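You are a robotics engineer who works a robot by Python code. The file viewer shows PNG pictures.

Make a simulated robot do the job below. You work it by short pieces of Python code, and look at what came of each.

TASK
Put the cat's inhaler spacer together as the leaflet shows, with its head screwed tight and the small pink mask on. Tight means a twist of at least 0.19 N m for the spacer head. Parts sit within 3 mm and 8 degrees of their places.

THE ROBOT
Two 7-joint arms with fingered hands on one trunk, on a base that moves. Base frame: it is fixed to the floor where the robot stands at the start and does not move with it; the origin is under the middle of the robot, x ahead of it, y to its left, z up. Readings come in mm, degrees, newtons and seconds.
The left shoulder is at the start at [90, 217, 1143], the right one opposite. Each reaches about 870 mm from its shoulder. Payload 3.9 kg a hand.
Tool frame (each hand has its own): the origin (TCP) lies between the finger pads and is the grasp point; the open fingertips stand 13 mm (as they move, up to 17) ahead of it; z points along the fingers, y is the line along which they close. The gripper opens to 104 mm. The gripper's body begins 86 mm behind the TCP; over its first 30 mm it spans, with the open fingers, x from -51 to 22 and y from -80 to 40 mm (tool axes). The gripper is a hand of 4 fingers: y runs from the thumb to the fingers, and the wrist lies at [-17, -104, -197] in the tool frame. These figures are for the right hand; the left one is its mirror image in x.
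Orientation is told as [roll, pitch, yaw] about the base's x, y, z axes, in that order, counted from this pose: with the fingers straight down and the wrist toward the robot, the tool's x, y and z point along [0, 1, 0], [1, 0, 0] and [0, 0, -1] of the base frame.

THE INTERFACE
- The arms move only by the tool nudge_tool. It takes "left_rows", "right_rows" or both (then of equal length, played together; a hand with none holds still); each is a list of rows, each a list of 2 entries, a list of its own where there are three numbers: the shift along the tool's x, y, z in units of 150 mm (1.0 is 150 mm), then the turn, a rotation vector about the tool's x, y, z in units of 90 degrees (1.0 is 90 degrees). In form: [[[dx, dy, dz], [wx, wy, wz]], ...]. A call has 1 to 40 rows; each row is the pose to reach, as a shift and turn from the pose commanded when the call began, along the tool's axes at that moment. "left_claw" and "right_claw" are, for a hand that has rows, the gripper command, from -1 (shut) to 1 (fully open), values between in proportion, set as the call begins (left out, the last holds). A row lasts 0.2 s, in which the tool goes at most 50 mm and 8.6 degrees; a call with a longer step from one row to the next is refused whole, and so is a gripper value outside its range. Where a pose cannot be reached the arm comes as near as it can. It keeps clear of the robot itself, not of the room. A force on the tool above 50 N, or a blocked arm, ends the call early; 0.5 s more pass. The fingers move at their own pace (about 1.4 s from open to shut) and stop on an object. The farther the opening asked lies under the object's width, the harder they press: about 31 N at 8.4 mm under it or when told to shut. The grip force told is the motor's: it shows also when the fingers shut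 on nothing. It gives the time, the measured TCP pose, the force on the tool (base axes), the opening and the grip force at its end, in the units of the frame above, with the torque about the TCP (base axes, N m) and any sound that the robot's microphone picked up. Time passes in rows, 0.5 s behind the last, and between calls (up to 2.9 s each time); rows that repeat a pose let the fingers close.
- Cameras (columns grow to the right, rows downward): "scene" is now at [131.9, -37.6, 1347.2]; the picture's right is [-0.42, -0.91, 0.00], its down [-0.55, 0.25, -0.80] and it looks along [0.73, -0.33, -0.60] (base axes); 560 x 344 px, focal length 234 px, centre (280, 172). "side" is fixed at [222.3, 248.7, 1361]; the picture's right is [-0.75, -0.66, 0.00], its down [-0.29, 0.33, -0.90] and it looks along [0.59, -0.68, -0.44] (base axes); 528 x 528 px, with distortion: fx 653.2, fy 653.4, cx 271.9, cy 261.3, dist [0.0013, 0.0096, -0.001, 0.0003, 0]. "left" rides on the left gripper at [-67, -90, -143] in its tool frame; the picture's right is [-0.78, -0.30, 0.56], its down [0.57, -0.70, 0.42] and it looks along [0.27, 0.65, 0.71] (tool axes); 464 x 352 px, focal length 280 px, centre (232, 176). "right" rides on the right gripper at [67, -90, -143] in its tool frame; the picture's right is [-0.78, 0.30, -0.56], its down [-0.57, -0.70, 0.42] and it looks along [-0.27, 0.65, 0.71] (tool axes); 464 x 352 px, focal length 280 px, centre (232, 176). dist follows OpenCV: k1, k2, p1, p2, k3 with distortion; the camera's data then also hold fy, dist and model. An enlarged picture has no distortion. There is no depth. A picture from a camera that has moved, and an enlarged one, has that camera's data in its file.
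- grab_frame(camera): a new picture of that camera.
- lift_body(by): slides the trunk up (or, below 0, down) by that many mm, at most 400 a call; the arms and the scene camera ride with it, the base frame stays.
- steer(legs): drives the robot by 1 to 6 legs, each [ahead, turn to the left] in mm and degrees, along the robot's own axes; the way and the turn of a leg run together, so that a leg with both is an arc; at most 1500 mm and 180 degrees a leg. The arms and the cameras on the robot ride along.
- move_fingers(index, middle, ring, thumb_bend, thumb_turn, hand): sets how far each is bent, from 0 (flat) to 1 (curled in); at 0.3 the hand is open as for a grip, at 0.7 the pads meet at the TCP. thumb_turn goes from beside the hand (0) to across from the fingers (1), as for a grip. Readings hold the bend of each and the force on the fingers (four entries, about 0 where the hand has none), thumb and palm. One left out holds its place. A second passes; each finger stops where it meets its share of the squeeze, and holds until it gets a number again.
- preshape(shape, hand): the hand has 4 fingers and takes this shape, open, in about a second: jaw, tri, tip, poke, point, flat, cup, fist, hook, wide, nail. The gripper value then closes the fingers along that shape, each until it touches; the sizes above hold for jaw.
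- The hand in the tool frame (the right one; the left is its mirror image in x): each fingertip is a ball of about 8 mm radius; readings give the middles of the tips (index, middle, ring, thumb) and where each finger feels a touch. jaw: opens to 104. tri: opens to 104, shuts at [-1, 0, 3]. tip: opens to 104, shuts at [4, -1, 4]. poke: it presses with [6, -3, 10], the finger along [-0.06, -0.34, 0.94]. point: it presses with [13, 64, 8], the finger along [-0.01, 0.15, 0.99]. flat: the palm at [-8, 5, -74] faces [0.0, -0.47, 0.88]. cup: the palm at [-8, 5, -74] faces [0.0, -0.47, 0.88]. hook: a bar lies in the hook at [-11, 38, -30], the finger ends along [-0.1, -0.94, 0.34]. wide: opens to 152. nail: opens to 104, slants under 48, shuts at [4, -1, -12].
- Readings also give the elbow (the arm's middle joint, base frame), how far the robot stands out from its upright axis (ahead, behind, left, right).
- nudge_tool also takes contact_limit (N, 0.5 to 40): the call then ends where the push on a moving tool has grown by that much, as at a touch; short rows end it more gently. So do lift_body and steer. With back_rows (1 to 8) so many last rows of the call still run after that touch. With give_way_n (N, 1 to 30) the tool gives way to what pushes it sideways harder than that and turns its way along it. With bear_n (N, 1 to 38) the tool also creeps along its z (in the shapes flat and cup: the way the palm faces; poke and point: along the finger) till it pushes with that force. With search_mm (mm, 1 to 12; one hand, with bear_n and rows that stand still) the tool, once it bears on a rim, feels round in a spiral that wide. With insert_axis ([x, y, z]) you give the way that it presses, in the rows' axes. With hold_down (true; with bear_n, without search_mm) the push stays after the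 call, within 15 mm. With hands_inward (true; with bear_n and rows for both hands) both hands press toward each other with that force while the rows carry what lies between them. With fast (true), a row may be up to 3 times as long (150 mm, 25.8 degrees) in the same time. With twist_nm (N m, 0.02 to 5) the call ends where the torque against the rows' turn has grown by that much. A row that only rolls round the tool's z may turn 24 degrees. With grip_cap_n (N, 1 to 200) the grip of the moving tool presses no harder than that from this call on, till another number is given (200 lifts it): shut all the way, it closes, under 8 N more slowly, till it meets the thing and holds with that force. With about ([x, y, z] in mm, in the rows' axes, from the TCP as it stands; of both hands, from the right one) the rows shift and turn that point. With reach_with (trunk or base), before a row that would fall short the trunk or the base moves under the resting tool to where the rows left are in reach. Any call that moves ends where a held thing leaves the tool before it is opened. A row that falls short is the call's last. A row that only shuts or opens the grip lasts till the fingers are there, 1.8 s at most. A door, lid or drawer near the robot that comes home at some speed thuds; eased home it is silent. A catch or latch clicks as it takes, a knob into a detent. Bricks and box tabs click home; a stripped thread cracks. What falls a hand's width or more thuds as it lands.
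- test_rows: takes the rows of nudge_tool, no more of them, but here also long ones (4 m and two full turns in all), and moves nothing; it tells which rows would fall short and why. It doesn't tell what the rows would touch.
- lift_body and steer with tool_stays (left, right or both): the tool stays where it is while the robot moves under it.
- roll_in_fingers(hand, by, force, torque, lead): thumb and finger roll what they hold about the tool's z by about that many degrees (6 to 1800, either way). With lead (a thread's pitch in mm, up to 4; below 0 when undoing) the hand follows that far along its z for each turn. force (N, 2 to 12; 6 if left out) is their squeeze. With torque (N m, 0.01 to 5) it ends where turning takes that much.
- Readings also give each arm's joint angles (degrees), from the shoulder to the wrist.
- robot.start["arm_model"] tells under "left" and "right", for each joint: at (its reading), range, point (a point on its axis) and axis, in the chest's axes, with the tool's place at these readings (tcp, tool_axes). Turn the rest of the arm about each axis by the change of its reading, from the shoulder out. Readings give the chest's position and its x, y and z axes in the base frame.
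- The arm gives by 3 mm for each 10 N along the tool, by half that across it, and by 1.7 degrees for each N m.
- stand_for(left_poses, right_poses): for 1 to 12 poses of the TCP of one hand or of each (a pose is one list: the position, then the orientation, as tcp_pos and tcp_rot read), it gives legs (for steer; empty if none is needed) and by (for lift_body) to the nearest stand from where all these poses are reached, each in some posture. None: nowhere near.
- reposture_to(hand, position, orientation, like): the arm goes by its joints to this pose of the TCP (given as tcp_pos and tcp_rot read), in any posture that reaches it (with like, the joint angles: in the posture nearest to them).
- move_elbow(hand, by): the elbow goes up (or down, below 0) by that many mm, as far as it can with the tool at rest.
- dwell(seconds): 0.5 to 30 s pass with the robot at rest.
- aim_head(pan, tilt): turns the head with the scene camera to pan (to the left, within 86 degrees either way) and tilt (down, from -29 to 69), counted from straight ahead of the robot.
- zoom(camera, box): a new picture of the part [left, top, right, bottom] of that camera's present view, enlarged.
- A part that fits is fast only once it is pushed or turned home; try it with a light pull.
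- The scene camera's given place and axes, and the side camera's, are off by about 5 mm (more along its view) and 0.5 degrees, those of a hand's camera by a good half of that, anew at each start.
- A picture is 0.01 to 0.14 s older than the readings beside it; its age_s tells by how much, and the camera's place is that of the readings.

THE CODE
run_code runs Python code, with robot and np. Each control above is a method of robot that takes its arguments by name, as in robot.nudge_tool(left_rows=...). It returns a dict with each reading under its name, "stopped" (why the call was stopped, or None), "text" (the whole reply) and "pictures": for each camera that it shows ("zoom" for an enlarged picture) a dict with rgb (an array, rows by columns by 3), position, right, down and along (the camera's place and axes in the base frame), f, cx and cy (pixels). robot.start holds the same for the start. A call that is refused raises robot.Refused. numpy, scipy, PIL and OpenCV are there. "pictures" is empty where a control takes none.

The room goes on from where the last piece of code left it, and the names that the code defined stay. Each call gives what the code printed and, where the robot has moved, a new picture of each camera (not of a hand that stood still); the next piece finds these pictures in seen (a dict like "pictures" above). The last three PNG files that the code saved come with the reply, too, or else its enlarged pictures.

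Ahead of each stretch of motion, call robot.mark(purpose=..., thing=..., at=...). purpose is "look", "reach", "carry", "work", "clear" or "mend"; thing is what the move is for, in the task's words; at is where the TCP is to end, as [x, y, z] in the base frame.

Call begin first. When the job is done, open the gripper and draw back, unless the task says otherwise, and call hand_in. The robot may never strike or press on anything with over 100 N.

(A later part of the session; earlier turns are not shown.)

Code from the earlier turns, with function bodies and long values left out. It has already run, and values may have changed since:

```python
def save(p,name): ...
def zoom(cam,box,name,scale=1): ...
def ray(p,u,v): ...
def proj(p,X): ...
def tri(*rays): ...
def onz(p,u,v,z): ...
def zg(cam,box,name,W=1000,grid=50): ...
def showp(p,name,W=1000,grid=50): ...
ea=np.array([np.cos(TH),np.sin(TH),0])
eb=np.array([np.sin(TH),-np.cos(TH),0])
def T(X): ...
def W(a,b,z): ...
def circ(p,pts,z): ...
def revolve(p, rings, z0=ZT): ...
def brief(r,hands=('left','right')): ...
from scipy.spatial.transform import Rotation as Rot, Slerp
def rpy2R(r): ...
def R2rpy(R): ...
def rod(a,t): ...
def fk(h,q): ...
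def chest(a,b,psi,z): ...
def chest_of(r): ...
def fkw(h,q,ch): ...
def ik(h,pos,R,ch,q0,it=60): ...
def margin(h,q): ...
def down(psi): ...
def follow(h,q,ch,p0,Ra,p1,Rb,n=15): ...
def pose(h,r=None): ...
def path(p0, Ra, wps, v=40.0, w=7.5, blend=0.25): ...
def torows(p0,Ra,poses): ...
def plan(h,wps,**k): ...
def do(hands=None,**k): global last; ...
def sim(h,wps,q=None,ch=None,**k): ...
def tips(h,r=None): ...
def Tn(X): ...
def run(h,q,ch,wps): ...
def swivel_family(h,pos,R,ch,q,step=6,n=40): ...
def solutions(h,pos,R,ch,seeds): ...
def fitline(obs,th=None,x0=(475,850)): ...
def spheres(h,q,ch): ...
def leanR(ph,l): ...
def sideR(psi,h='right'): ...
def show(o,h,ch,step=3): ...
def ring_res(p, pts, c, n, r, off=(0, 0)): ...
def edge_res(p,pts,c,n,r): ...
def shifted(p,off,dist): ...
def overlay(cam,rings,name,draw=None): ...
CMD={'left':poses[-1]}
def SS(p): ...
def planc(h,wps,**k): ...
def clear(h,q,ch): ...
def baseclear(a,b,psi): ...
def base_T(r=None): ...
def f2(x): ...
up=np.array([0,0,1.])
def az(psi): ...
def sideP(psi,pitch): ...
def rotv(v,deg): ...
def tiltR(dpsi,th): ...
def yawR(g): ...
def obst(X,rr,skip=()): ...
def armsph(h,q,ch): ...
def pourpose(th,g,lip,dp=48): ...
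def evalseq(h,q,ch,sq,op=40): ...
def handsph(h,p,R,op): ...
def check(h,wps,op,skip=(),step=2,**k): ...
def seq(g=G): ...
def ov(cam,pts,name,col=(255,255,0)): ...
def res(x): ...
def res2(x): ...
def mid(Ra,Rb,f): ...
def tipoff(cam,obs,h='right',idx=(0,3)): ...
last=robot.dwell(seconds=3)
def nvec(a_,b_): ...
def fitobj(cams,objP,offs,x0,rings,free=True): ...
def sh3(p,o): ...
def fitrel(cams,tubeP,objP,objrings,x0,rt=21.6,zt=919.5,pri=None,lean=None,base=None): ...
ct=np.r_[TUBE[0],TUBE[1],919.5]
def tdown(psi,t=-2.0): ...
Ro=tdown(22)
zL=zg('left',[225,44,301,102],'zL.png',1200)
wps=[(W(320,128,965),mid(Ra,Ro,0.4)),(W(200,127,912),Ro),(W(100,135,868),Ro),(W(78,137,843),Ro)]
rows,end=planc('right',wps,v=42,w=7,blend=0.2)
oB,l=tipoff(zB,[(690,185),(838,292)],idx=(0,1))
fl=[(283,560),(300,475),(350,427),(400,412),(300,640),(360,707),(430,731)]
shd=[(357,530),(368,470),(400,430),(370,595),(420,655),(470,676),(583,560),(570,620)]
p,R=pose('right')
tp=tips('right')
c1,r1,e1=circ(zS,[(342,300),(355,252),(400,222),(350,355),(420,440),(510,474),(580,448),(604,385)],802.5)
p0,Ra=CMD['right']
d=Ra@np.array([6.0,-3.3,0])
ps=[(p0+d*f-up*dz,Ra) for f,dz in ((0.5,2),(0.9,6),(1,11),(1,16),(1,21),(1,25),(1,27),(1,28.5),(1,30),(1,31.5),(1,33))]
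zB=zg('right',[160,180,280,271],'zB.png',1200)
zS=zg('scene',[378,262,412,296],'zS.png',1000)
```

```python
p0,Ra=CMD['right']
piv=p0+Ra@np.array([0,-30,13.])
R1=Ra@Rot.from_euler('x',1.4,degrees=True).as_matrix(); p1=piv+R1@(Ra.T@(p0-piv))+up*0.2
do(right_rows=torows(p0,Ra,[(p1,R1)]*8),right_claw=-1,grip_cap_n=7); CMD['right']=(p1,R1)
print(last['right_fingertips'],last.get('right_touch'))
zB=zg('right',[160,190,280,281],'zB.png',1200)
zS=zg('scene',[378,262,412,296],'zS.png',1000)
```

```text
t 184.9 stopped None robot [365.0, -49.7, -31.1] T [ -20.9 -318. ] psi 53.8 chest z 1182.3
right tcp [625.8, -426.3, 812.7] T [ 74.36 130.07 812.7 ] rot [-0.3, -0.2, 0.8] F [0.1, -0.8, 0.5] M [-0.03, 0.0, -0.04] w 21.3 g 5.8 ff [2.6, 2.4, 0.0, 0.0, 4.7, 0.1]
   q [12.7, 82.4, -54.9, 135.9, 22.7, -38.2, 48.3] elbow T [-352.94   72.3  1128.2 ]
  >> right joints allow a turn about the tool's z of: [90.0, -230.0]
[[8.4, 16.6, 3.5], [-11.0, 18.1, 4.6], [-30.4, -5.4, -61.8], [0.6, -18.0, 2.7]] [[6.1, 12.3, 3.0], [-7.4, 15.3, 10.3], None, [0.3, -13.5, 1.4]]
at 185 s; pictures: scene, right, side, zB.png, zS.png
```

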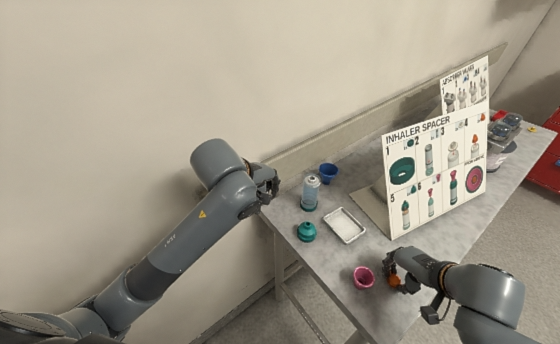

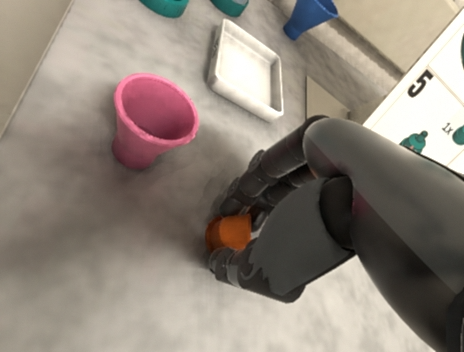

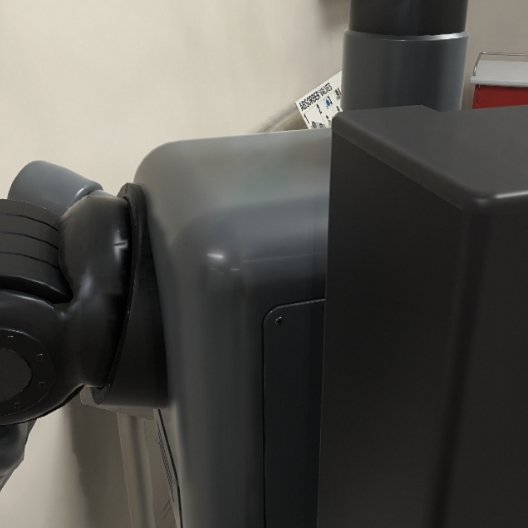

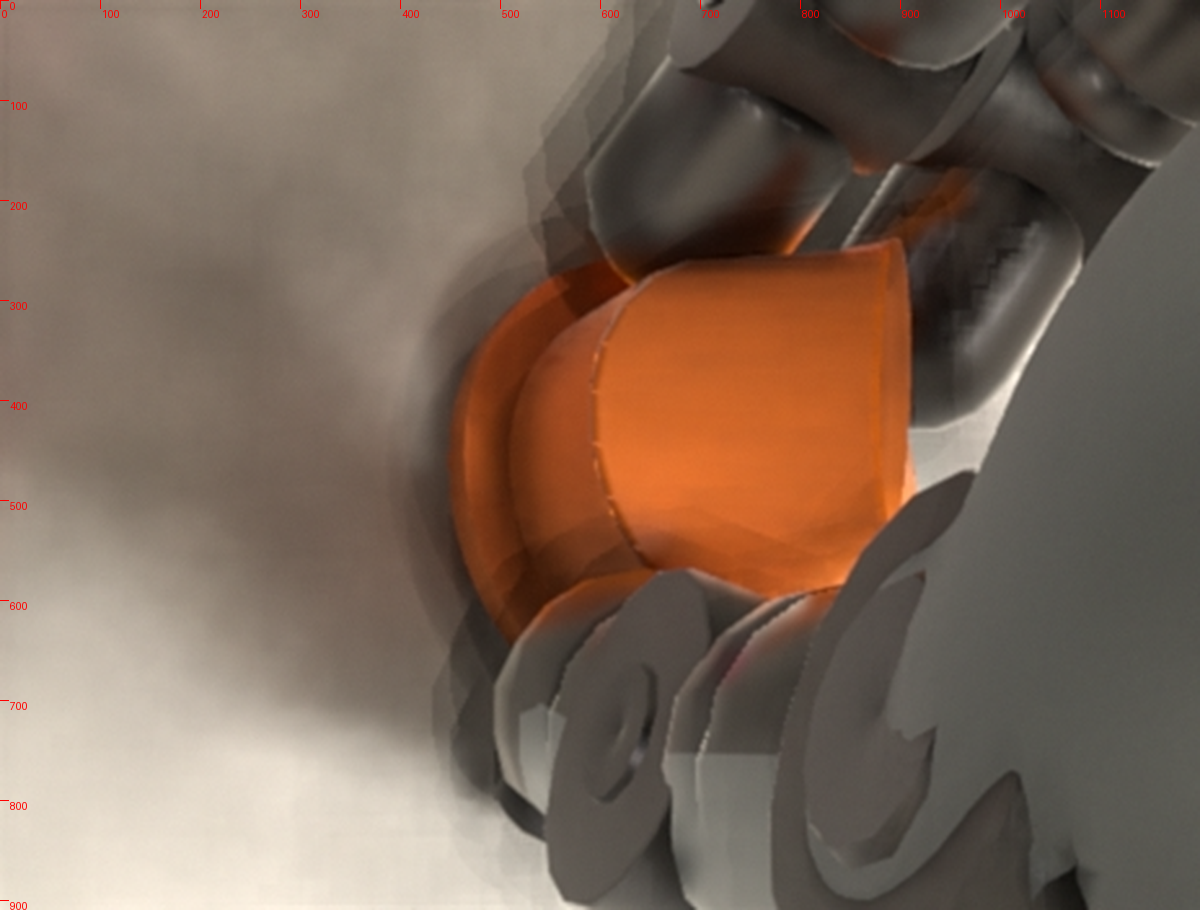

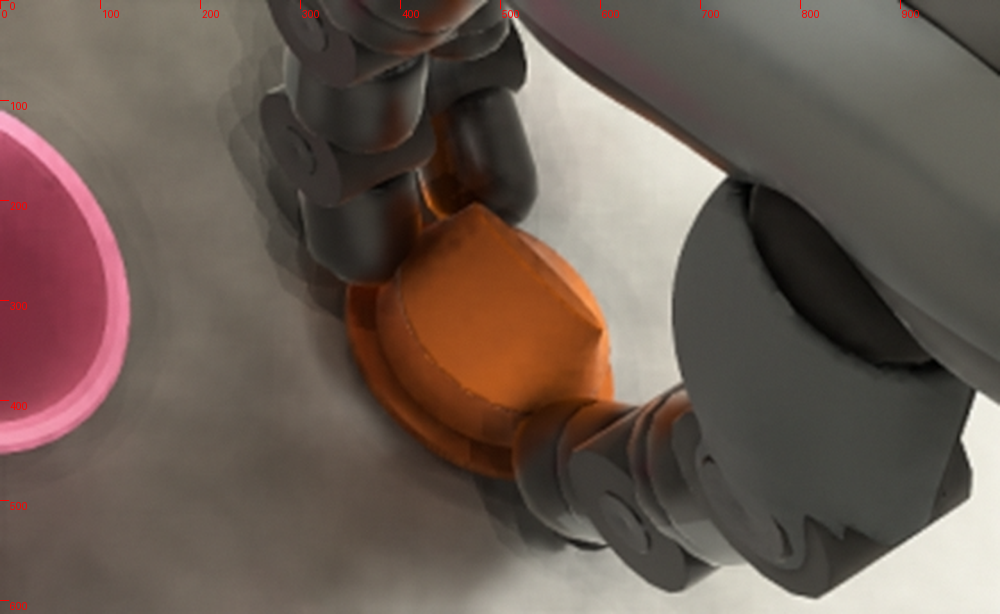

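```python
robot.mark(purpose='carry',thing='orange valve',at=[float(v) for v in W(378,133,933)])
p0,Ra=CMD['right']
ps=[(p0+up*dz,Ra) for dz in (2,6,12,18,22)]
do(right_rows=torows(p0,Ra,ps)); CMD['right']=ps[-1]
print(last['right_fingertips'],last.get('right_touch'))
zB1=zg('right',[160,190,280,281],'zB.png',1200)
zS=zg('scene',[378,262,412,296],'zS.png',1000)
```

```text
t 186.2 stopped None robot [365.0, -49.7, -31.1] T [ -20.9 -318. ] psi 53.8 chest z 1182.3
right tcp [628.1, -425.2, 834.7] T [ 76.91 129.95 834.7 ] rot [-0.2, -0.2, 0.7] F [0.4, 0.2, -0.3] M [0.01, 0.01, 0.01] w 19.8 g 7.0 ff [3.7, 2.3, 0.1, 0.0, 5.9, 0.0]
   q [14.0, 85.5, -53.3, 139.0, 26.1, -39.0, 48.6] elbow T [-358.37   72.84 1144.3 ]
  >> right joints allow a turn about the tool's z of: [80.0, -230.0]
[[8.4, 16.6, 3.5], [-11.0, 18.1, 4.6], [-29.9, -3.9, -63.9], [0.1, -19.2, 3.3]] [[4.6, 11.7, 3.1], [-6.9, 15.6, 11.0], None, [0.0, -12.4, 2.1]]
at 186 s; pictures: scene, right, side, zB.png, zS.png
```

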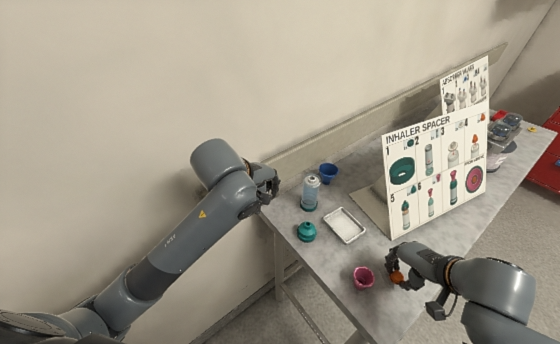

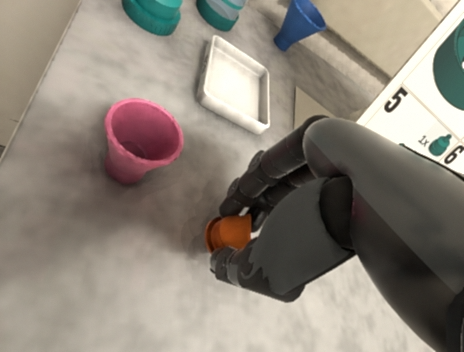

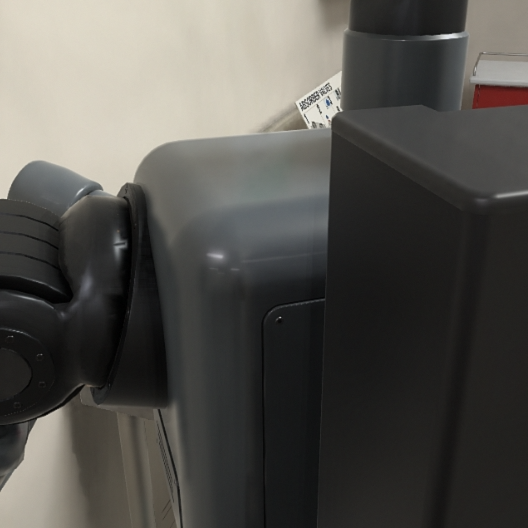

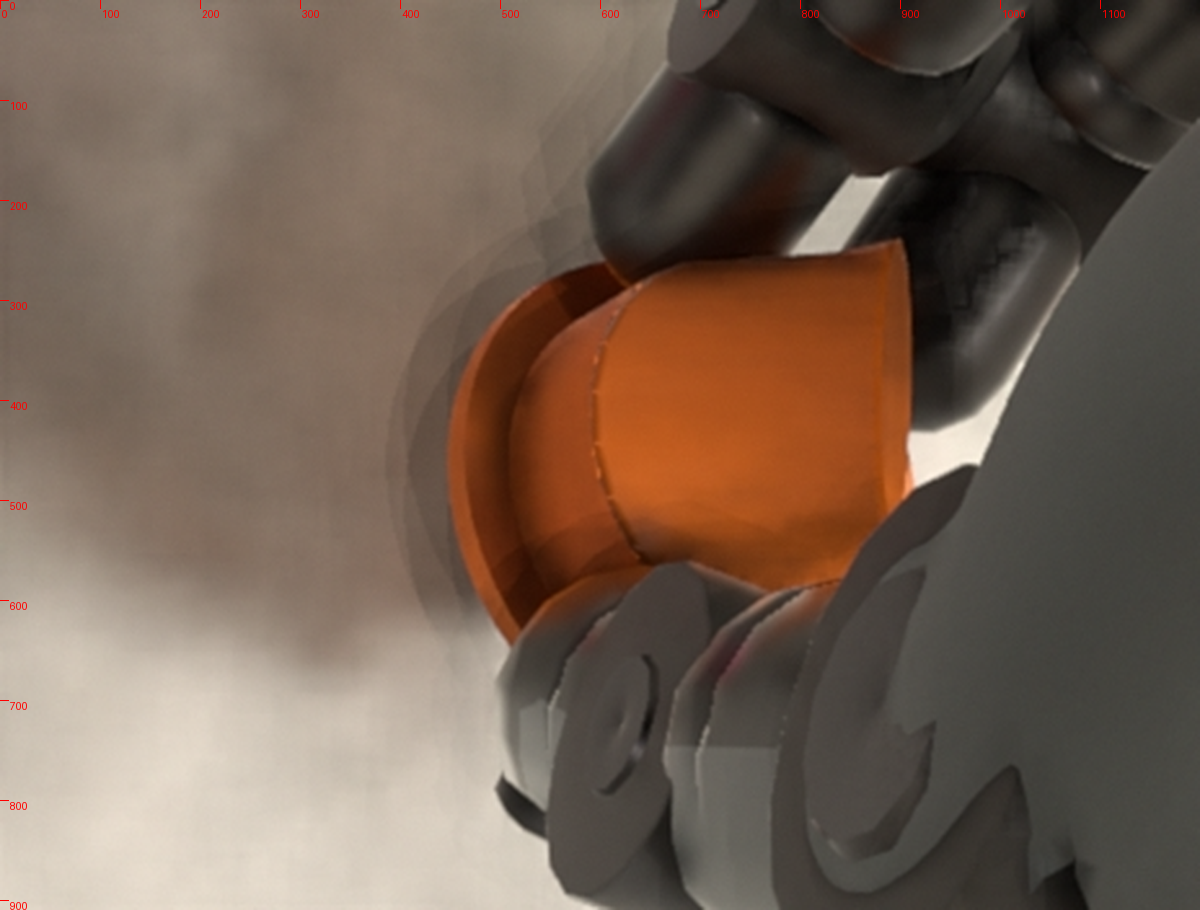

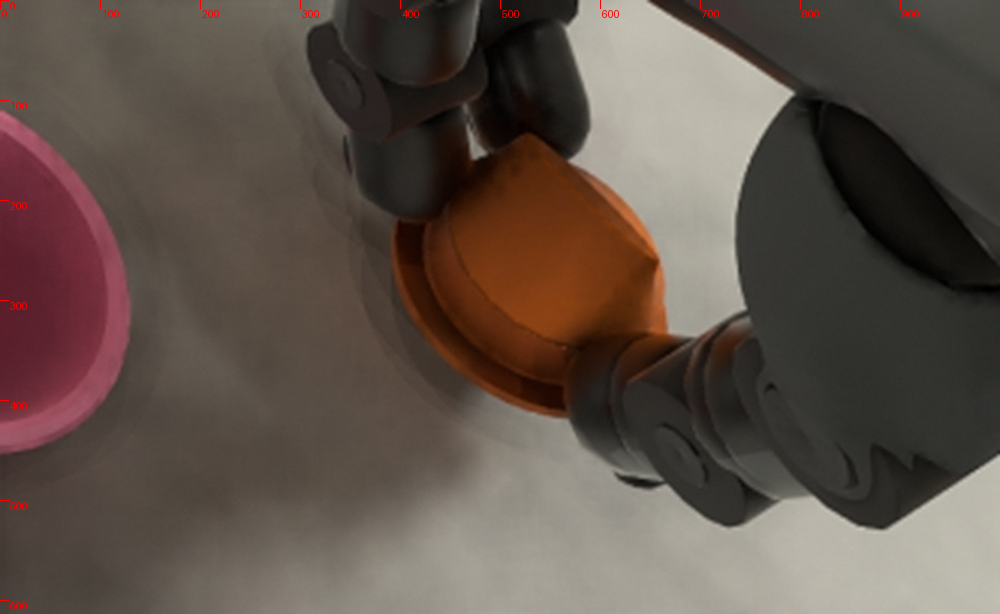

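```python
p0,Ra=CMD['right']
Rv=yawR(6)@Ra
pT=W(378.5,132.3,943)
wps=[(W(110,130,868),Ra),(W(200,128,915),Ra),(W(315,130,962),Rv),(pT+up*12-ea*10,Rv),(pT,Rv)]
check('right',wps,22,skip=('orange',),v=32,w=6,blend=0.22,step=2)
rows,end=planc('right',wps,v=32,w=6,blend=0.22)
do(right_rows=rows); CMD['right']=end
print(last['right_fingertips'],last.get('right_touch'))
zB=zg('right',[160,200,280,291],'zB.png',1200)
zL=zg('left',[218,30,310,100],'zL.png',1200)
zS=zg('scene',[298,164,325,185],'zS.png',1000)
```

```text
[ 82. 129. 840.] m 5 e 0.0 {'pink': 34, 'table': 28} arm {}
[123. 130. 874.] m 4 e 0.0 {'pink': 36} arm {}
[178. 129. 904.] m 8 e 0.0 {} arm {}
[235. 129. 929.] m 15 e 0.0 {} arm {}
[293. 130. 953.] m 24 e 0.0 {'tube': 39} arm {}
[352. 132. 956.] m 36 e 0.0 {'tube': 23} arm {}
[378. 132. 943.] m 43 e 0.0 {'tube': 10} arm {}
[378. 132. 943.] m 43 e 0.0 {'tube': 10} arm {}
t 189.3 stopped None robot [365.0, -49.7, -31.1] T [ -20.9 -318. ] psi 53.8 chest z 1185.2
right tcp [908.9, -311.7, 942.3] T [379.76 133.6  942.3 ] rot [-0.4, -0.5, -5.4] F [-0.3, 0.6, -0.1] M [0.03, 0.02, -0.02] w 19.8 g 7.4 ff [3.1, 2.6, 0.0, 0.1, 5.7, 0.0]
   q [60.6, 32.5, -62.1, 100.1, 39.8, -70.9, 51.4] elbow T [ -66.11  134.72 1087.9 ]
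  >> right joints allow a turn about the tool's z of: [120.0, -110.0]
[[8.4, 16.2, 3.4], [-11.0, 18.1, 4.6], [-29.9, -3.9, -63.9], [-1.3, -18.7, 3.1]] [[5.3, 11.4, 2.6], [-6.5, 14.8, 10.5], None, [-1.2, -13.4, 1.7]]
at 189 s; pictures: scene, right, side, zB.png, zL.png, zS.png
```

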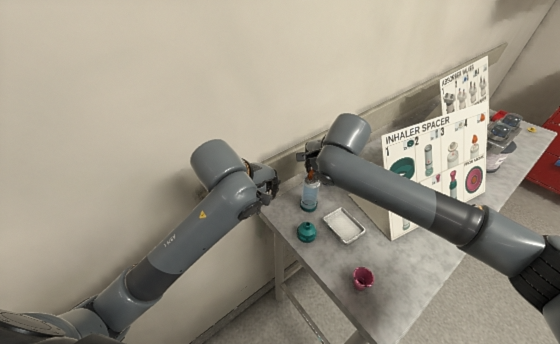

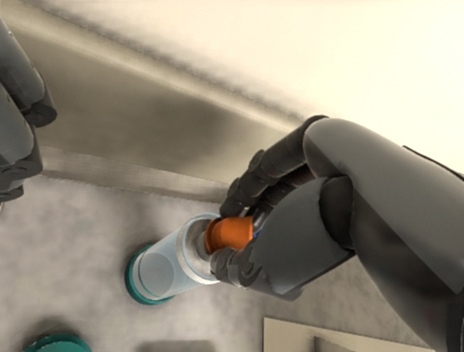

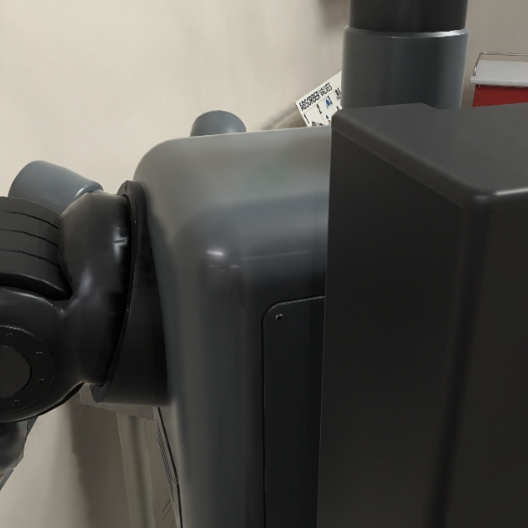

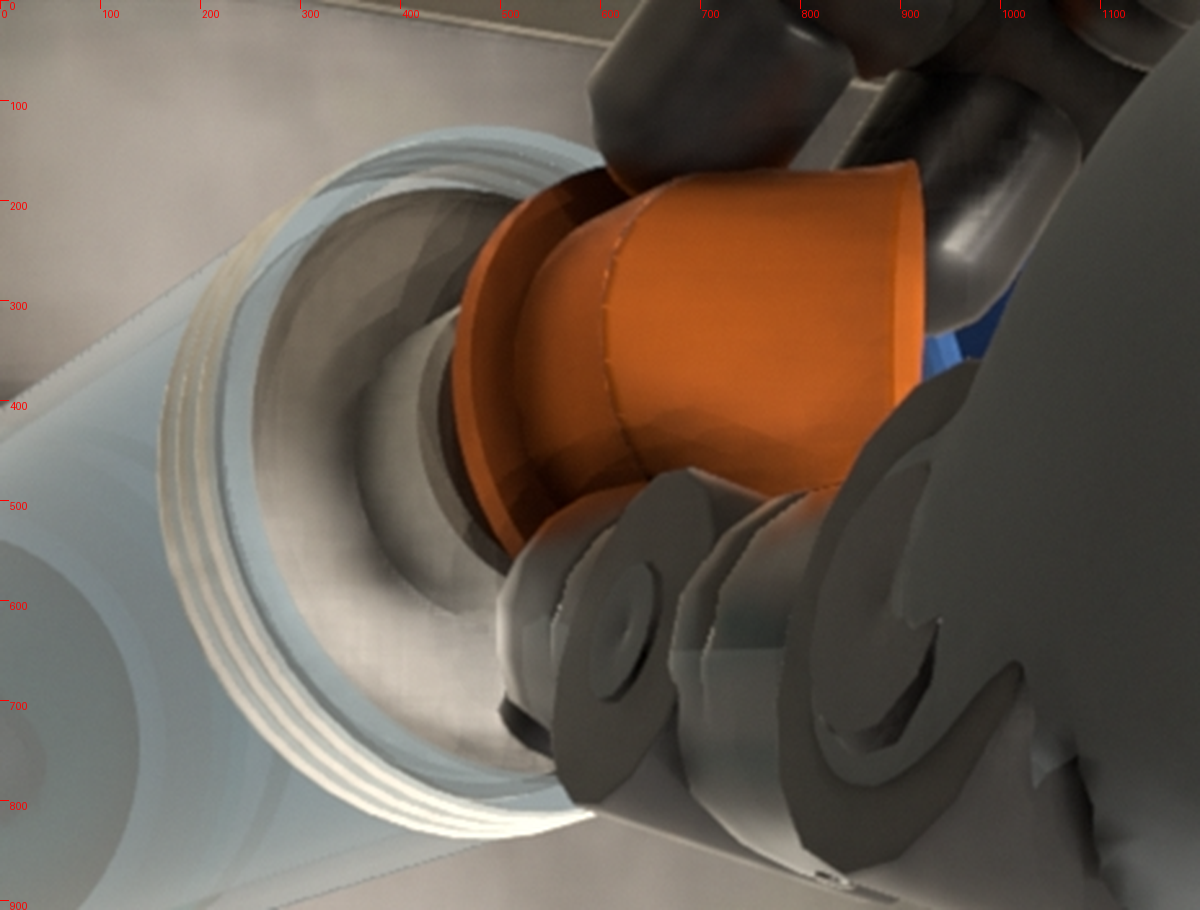

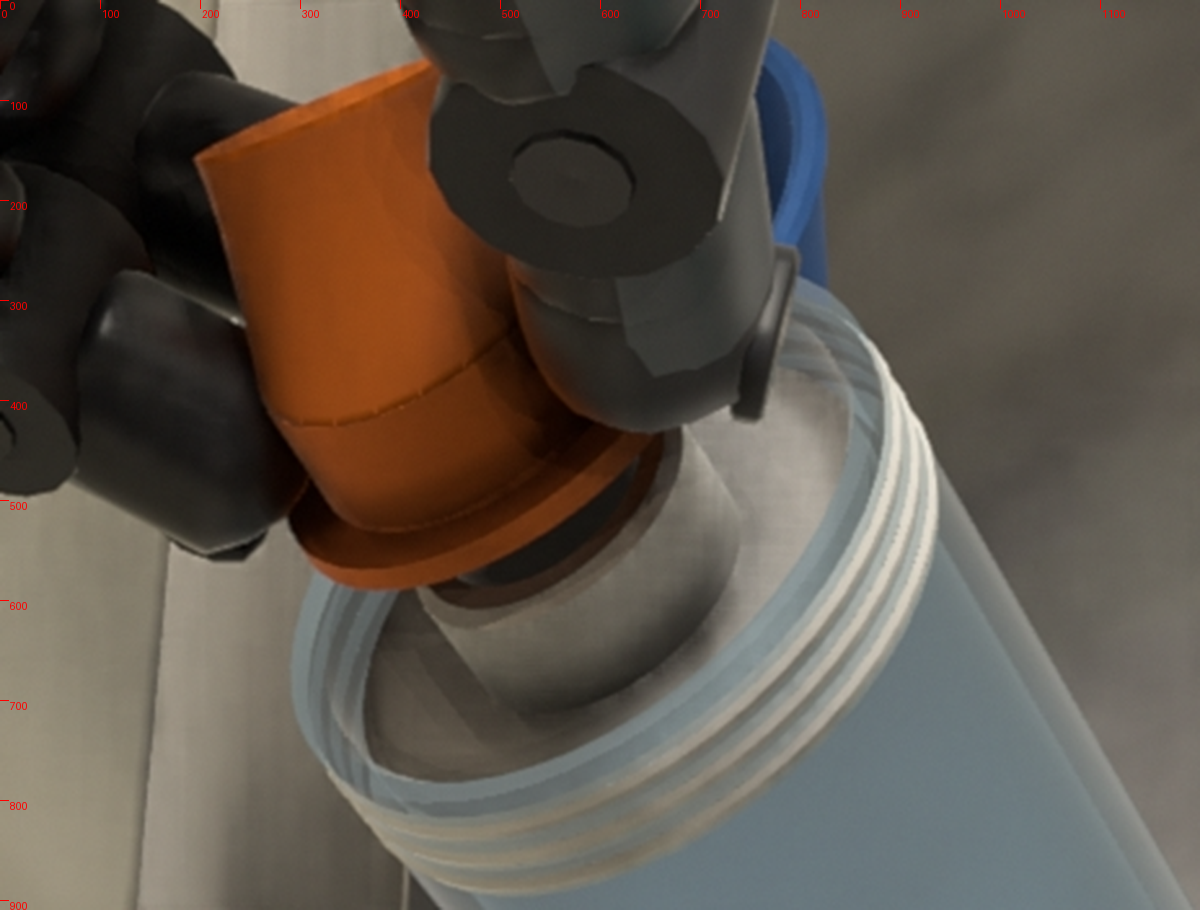

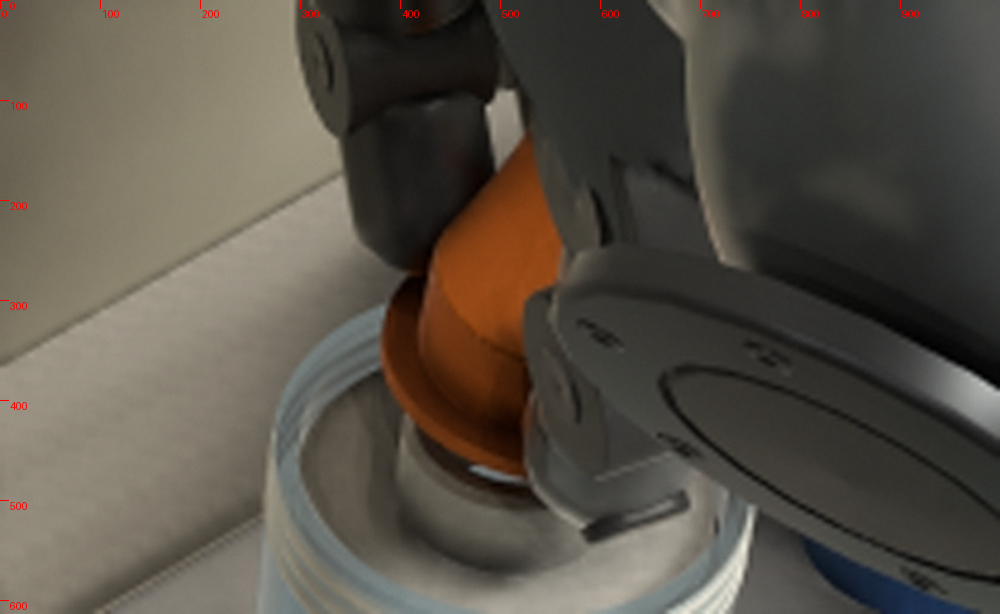

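```python
tB=[(252,430),(262,530),(300,620),(360,695),(430,750),(500,772),(550,773)]
tL2=[(850,420),(840,480),(800,555),(730,645),(640,720),(540,767),(450,781),(390,770)]
tS=[(300,470),(310,515),(370,575),(450,608),(720,545)]
oB_={'fb':[(453,370),(462,450),(490,520),(513,557)],'ft':[(468,370),(480,450),(505,510),(522,540),(478,280),(520,210),(600,167)],'cb':[(515,360),(525,290),(560,242),(530,450),(555,495)],'sh':[(606,320),(615,255),(650,200),(612,395),(640,462)]}
oL_={'fb':[(310,560),(360,587),(420,586),(500,558),(580,507),(640,450)],'ft':[(290,520),(380,569),(450,556),(540,510),(615,450)],'cb':[(335,517),(385,531),(450,520),(520,485),(580,432)],'sh':[(272,412),(320,425),(390,410),(460,372),(512,330)]}
oS_={'fb':[(385,375),(410,420),(460,455),(520,475)],'ft':[(380,340),(395,295)],'sh':[(435,270),(460,320),(520,357)]}
for rf,rc in ((17,13.65),(16.7,13.3)):
    VR={'fb':(0,rf),'ft':(1.8,rf),'cb':(1.8,rc),'sh':(11.7,rc)}
    _=fitrel([zB,zL],[tB,tL2],[oB_,oL_],VR,[0,0,9])
    x,cs,n,cc=fitrel([zB,zL,zS],[tB,tL2,tS],[oB_,oL_,oS_],VR,[0,0,9])
rg=[(ct,up,x[5])]+[(cs+h_*n,n,r_) for h_,r_ in VR.values()]
overlay(cc[0],rg,'zB.png'); overlay(cc[1],rg,'zL.png')
```

```text
rel a,b,z [1.12 5.4  9.29] +- [0.21 0.36 0.43] lean a,b deg [-1.   3.3] +- [0.4 0.7] r 21.23 offs [-1.  -4.5  0.7 -3.9 -0.4  6.2] rms 0.17 max 0.55
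rel a,b,z [1.18 5.02 9.27] +- [0.22 0.32 0.4 ] lean a,b deg [-1.   4.4] +- [0.4 0.7] r 21.58 offs [-0.9 -5.2 -2.  -4.2  0.9  2.7 -0.8 -1.2 11.8] rms 0.19 max 0.59
rel a,b,z [1.32 5.01 9.36] +- [0.19 0.33 0.39] lean a,b deg [-1.5  3.3] +- [0.4 0.7] r 21.23 offs [-1.  -4.6  0.4 -3.9 -0.3  5.9] rms 0.16 max 0.48
rel a,b,z [1.37 4.69 9.32] +- [0.2  0.3  0.37] lean a,b deg [-1.5  4.3] +- [0.4 0.6] r 21.57 offs [-0.9 -5.2 -2.1 -4.2  0.9  2.8 -0.8 -1.3 11.7] rms 0.18 max 0.51
at 189 s; pictures: zB.png, zL.png
```

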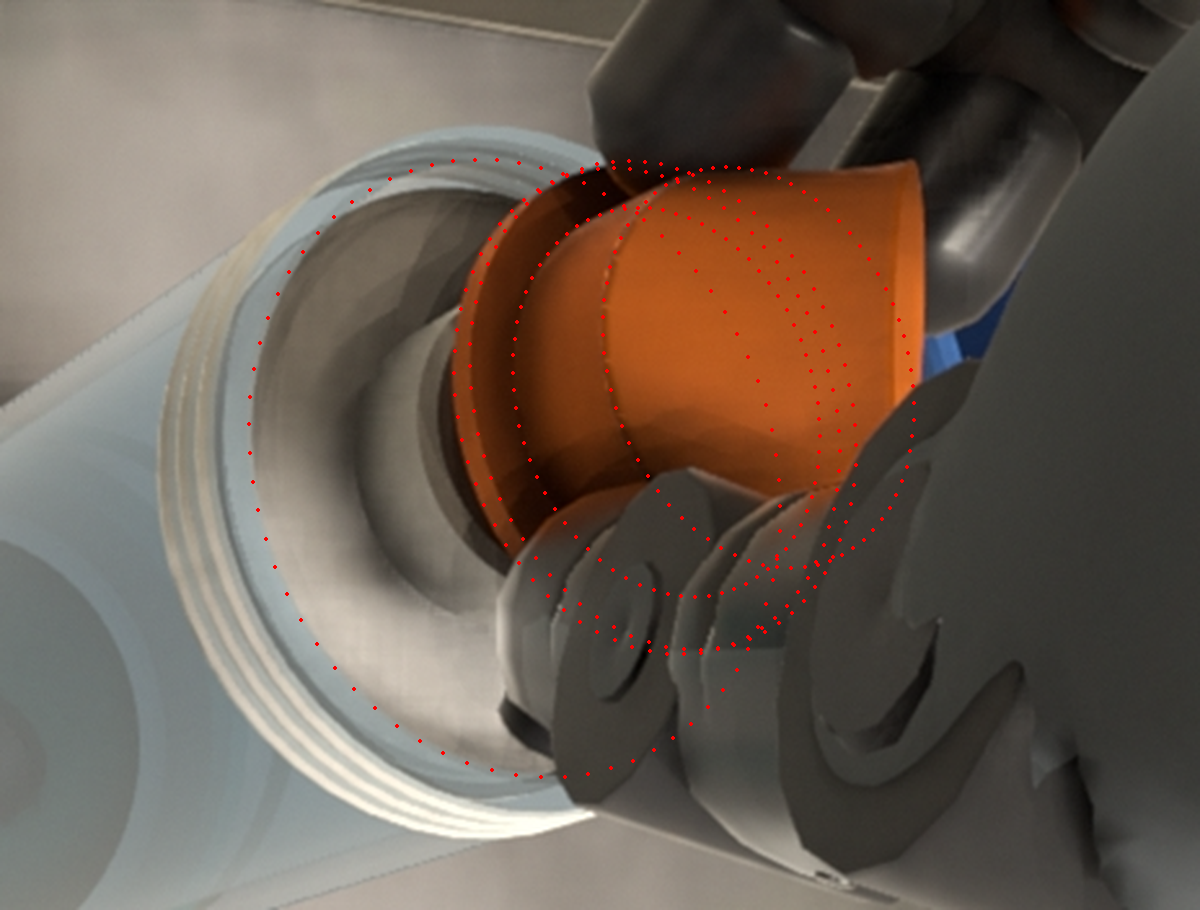

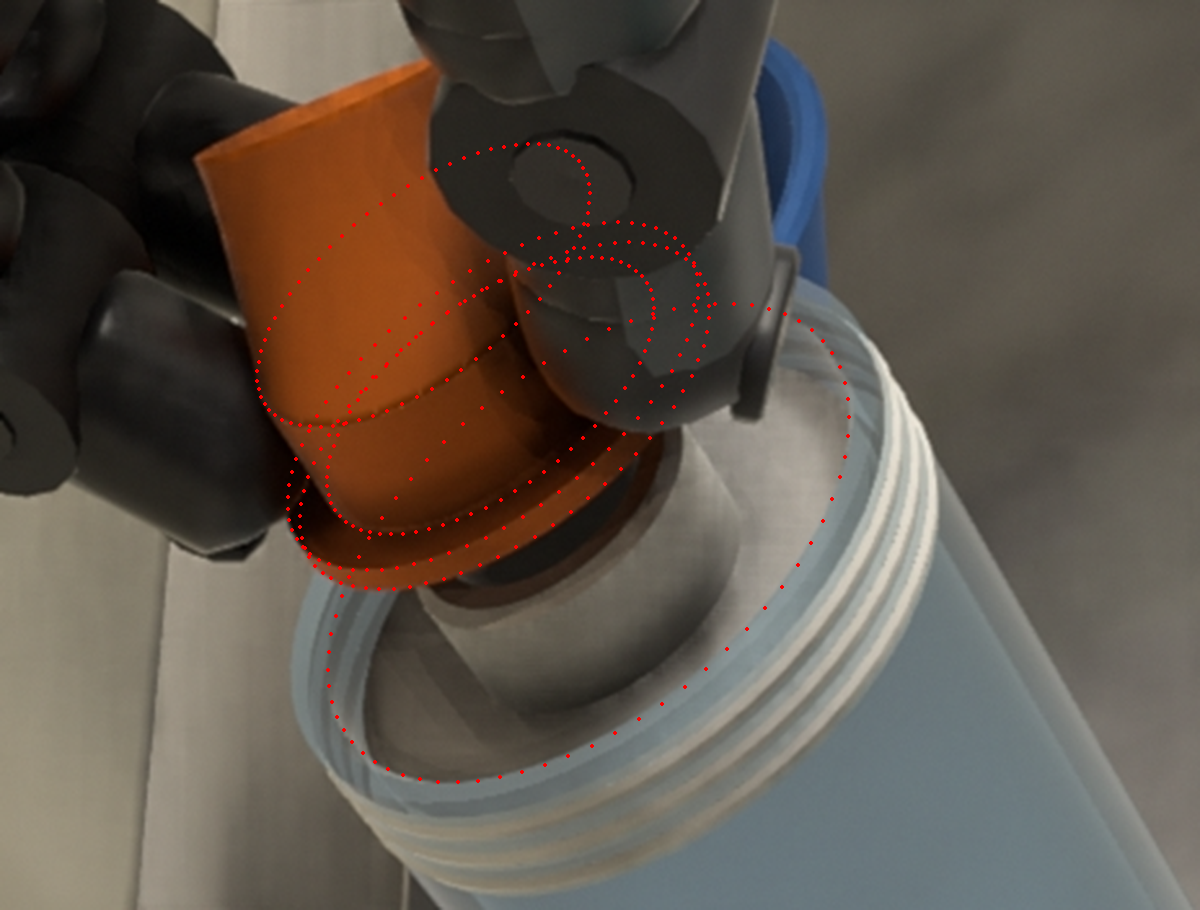

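```python
def correct(h,rel,lean,pivt,dz=0,steps=(0.35,0.75,1),**k):
    p0,Ra=CMD[h]; piv=p0+Ra@np.array(pivt,float); n=nvec(*np.radians(lean))
    axr=np.cross(n,up); s_=np.linalg.norm(axr); ang=np.degrees(np.arcsin(s_)); axr=axr/s_ if s_>1e-6 else ea
    ps=[]
    for f in steps:
        Rf=rotv(axr,ang*f); ps.append((piv-(rel[0]*ea+rel[1]*eb)*f-up*dz*f*f+Rf@(p0-piv),Rf@Ra))
    do(**{h+'_rows':torows(p0,Ra,ps)},**k); CMD[h]=ps[-1] if not last['stopped'] else pose(h)
correct('right',(1.3,4.4),(-1.3,3.7),(-1,0,13),dz=2.5,contact_limit=2)
zB=zg('right',[160,200,280,291],'zB.png',1200)
zL=zg('left',[218,30,310,100],'zL.png',1200)
zS=zg('scene',[298,166,325,187],'zS.png',1000)
```

```text
t 190.6 stopped None robot [365.0, -49.7, -31.1] T [ -20.9 -318. ] psi 53.8 chest z 1182.9
right tcp [906.6, -306.3, 939.0] T [379.72 127.73 939.  ] rot [-4.1, -0.7, -5.4] F [-0.5, 0.0, 0.7] M [0.02, -0.01, 0.02] w 19.9 g 6.8 ff [3.5, 3.0, 0.1, 0.0, 6.0, 0.0]
   q [62.3, 32.1, -64.8, 100.8, 37.4, -72.9, 53.1] elbow T [ -59.41  135.79 1089.7 ]
  >> right joints allow a turn about the tool's z of: [60.0, -110.0]
at 191 s; pictures: scene, right, side, zB.png, zL.png, zS.png
```

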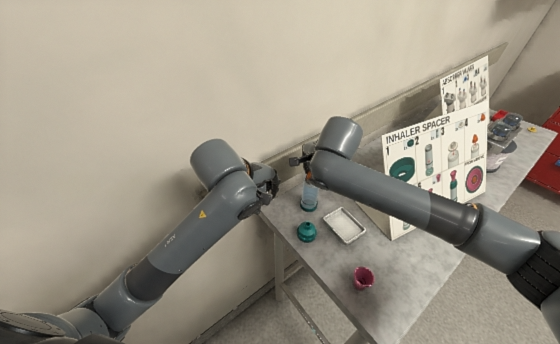

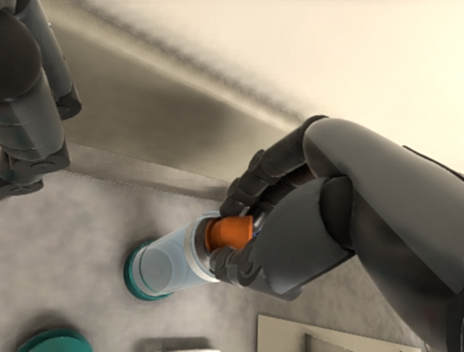

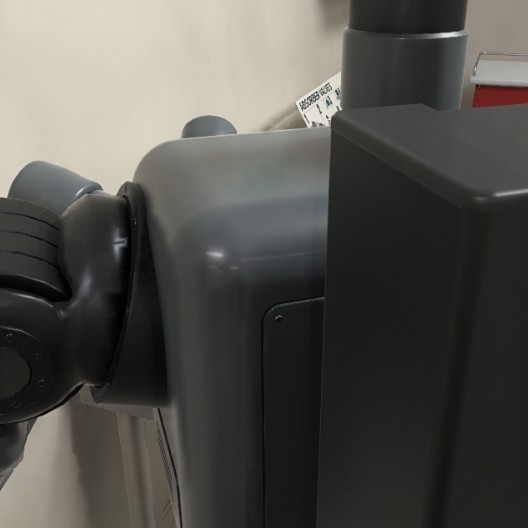

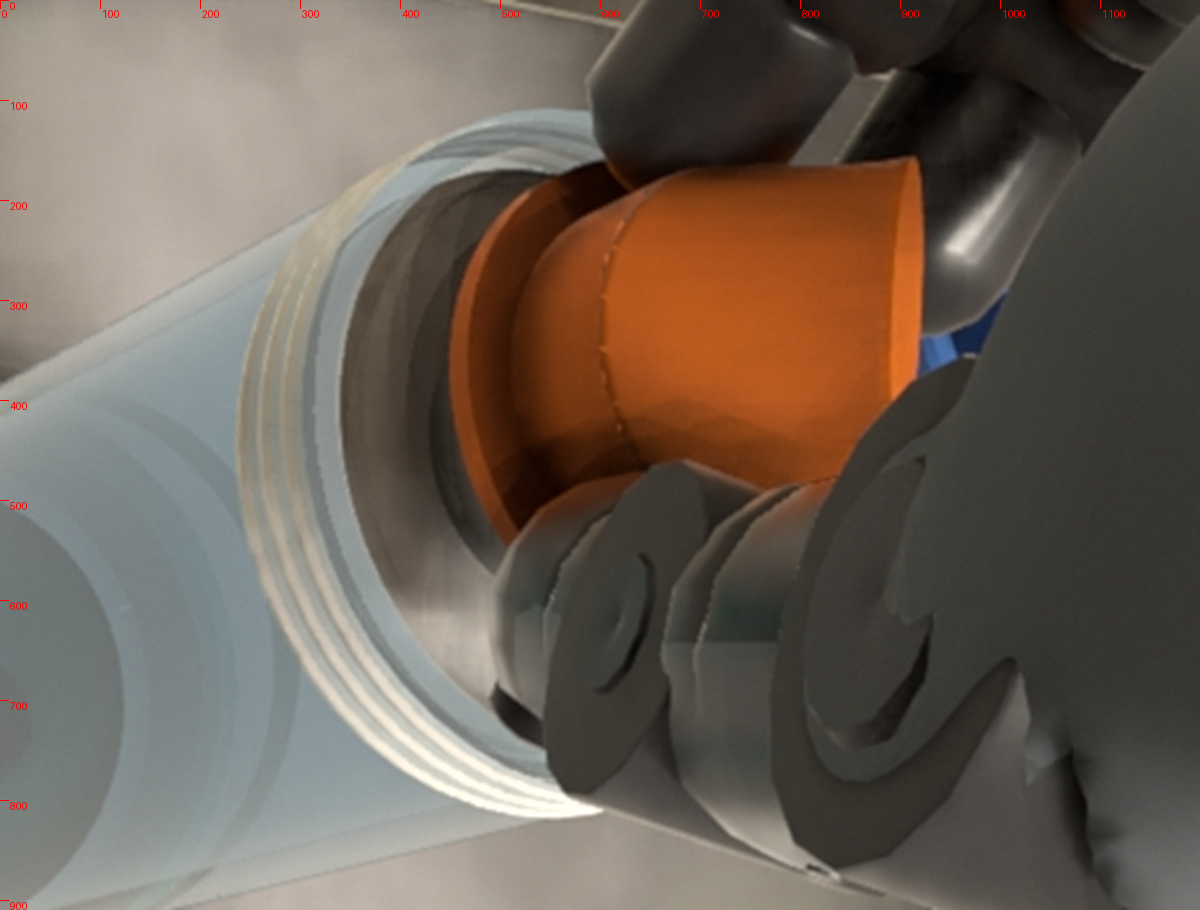

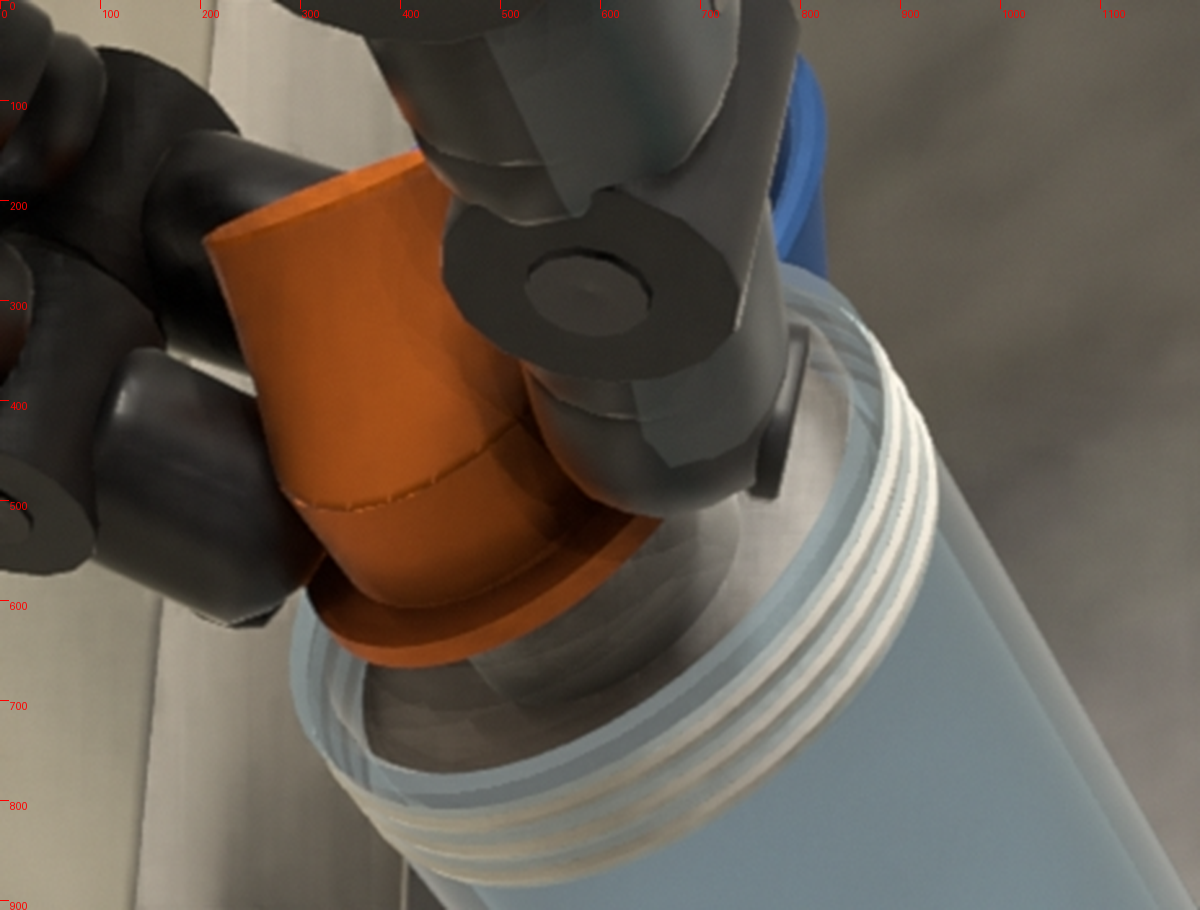

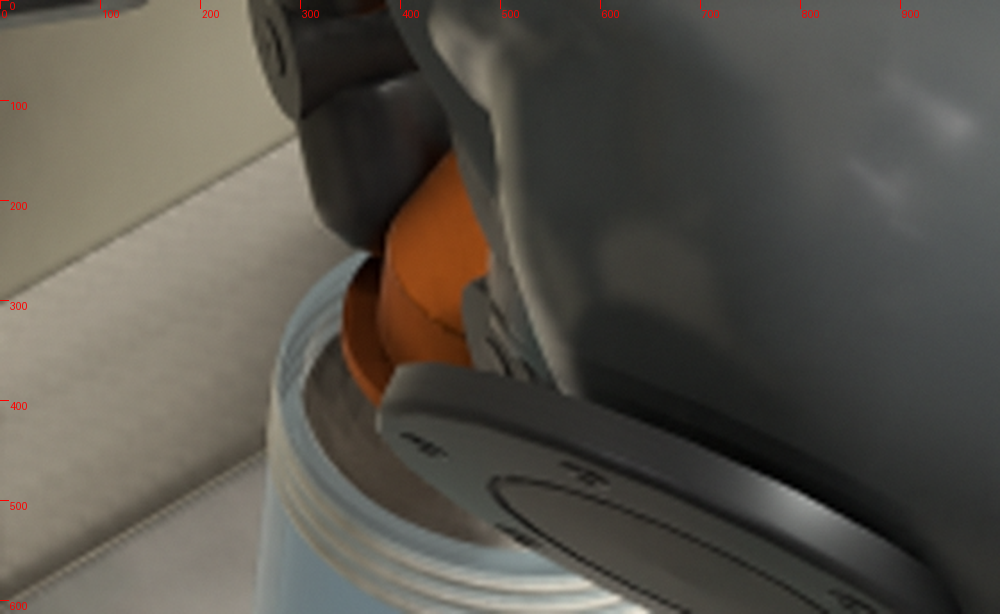

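```python
tB=[(341,400),(348,480),(375,570),(420,645),(490,712),(355,275)]
tL2=[(u,v-7) for u,v in [(850,420),(840,480),(800,555),(730,645),(640,720),(540,767),(450,781),(390,770)]]
tS=[(303,405),(315,450),(370,505),(440,537),(500,546)]
oB_={'fb':[(450,365),(459,445),(487,515),(508,547)],'ft':[(466,365),(478,445),(503,505),(520,535),(477,275),(520,204),(600,163)],'cb':[(512,355),(523,285),(560,236),(528,445),(552,490)],'sh':[(603,315),(613,250),(650,193),(610,390),(638,457)]}
oL_={'fb':[(330,635),(380,664),(440,664),(520,638),(600,583),(660,520)],'ft':[(308,590),(400,647),(470,634),(560,588),(635,520)],'cb':[(357,592),(405,608),(470,598),(540,562),(597,508)],'sh':[(288,492),(340,510),(400,497),(470,460),(522,418)]}
oS_={'fb':[(346,345),(378,405)],'ft':[(342,315),(356,275)],'sh':[(390,255),(415,305),(462,333)]}
for rf,rc in ((17,13.65),(16.7,13.3)):
    VR={'fb':(0,rf),'ft':(1.8,rf),'cb':(1.8,rc),'sh':(11.7,rc)}
    _=fitrel([zB,zL],[tB,tL2],[oB_,oL_],VR,[0,0,7])
    x,cs,n,cc=fitrel([zB,zL,zS],[tB,tL2,tS],[oB_,oL_,oS_],VR,[0,0,7])
rg=[(ct,up,x[5])]+[(cs+h_*n,n,r_) for h_,r_ in VR.values()]
overlay(cc[0],rg,'zB.png'); overlay(cc[1],rg,'zL.png')
```

```text
rel a,b,z [ 0.69 -0.39  7.06] +- [0.22 0.47 0.44] lean a,b deg [0.9 0.5] +- [0.4 0.7] r 21.59 offs [-2.  -4.8 -0.5 -4.1 -1.   5.6] rms 0.18 max 0.55
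rel a,b,z [0.86 0.06 6.62] +- [0.21 0.45 0.4 ] lean a,b deg [0.8 1.1] +- [0.4 0.6] r 21.49 offs [-1.7 -5.1 -1.6 -4.  -1.2  6.1 -1.2 -1.9  4. ] rms 0.18 max 0.53
rel a,b,z [ 0.86 -0.81  7.15] +- [0.2  0.43 0.4 ] lean a,b deg [0.4 0.4] +- [0.4 0.7] r 21.6 offs [-2.1 -4.9 -0.5 -4.1 -0.9  5.4] rms 0.16 max 0.56
rel a,b,z [ 1.02 -0.31  6.68] +- [0.2  0.43 0.37] lean a,b deg [0.3 0.9] +- [0.4 0.6] r 21.51 offs [-1.7 -5.1 -1.6 -4.  -1.2  6.1 -1.2 -1.9  4.1] rms 0.17 max 0.5
at 191 s; pictures: zB.png, zL.png
```

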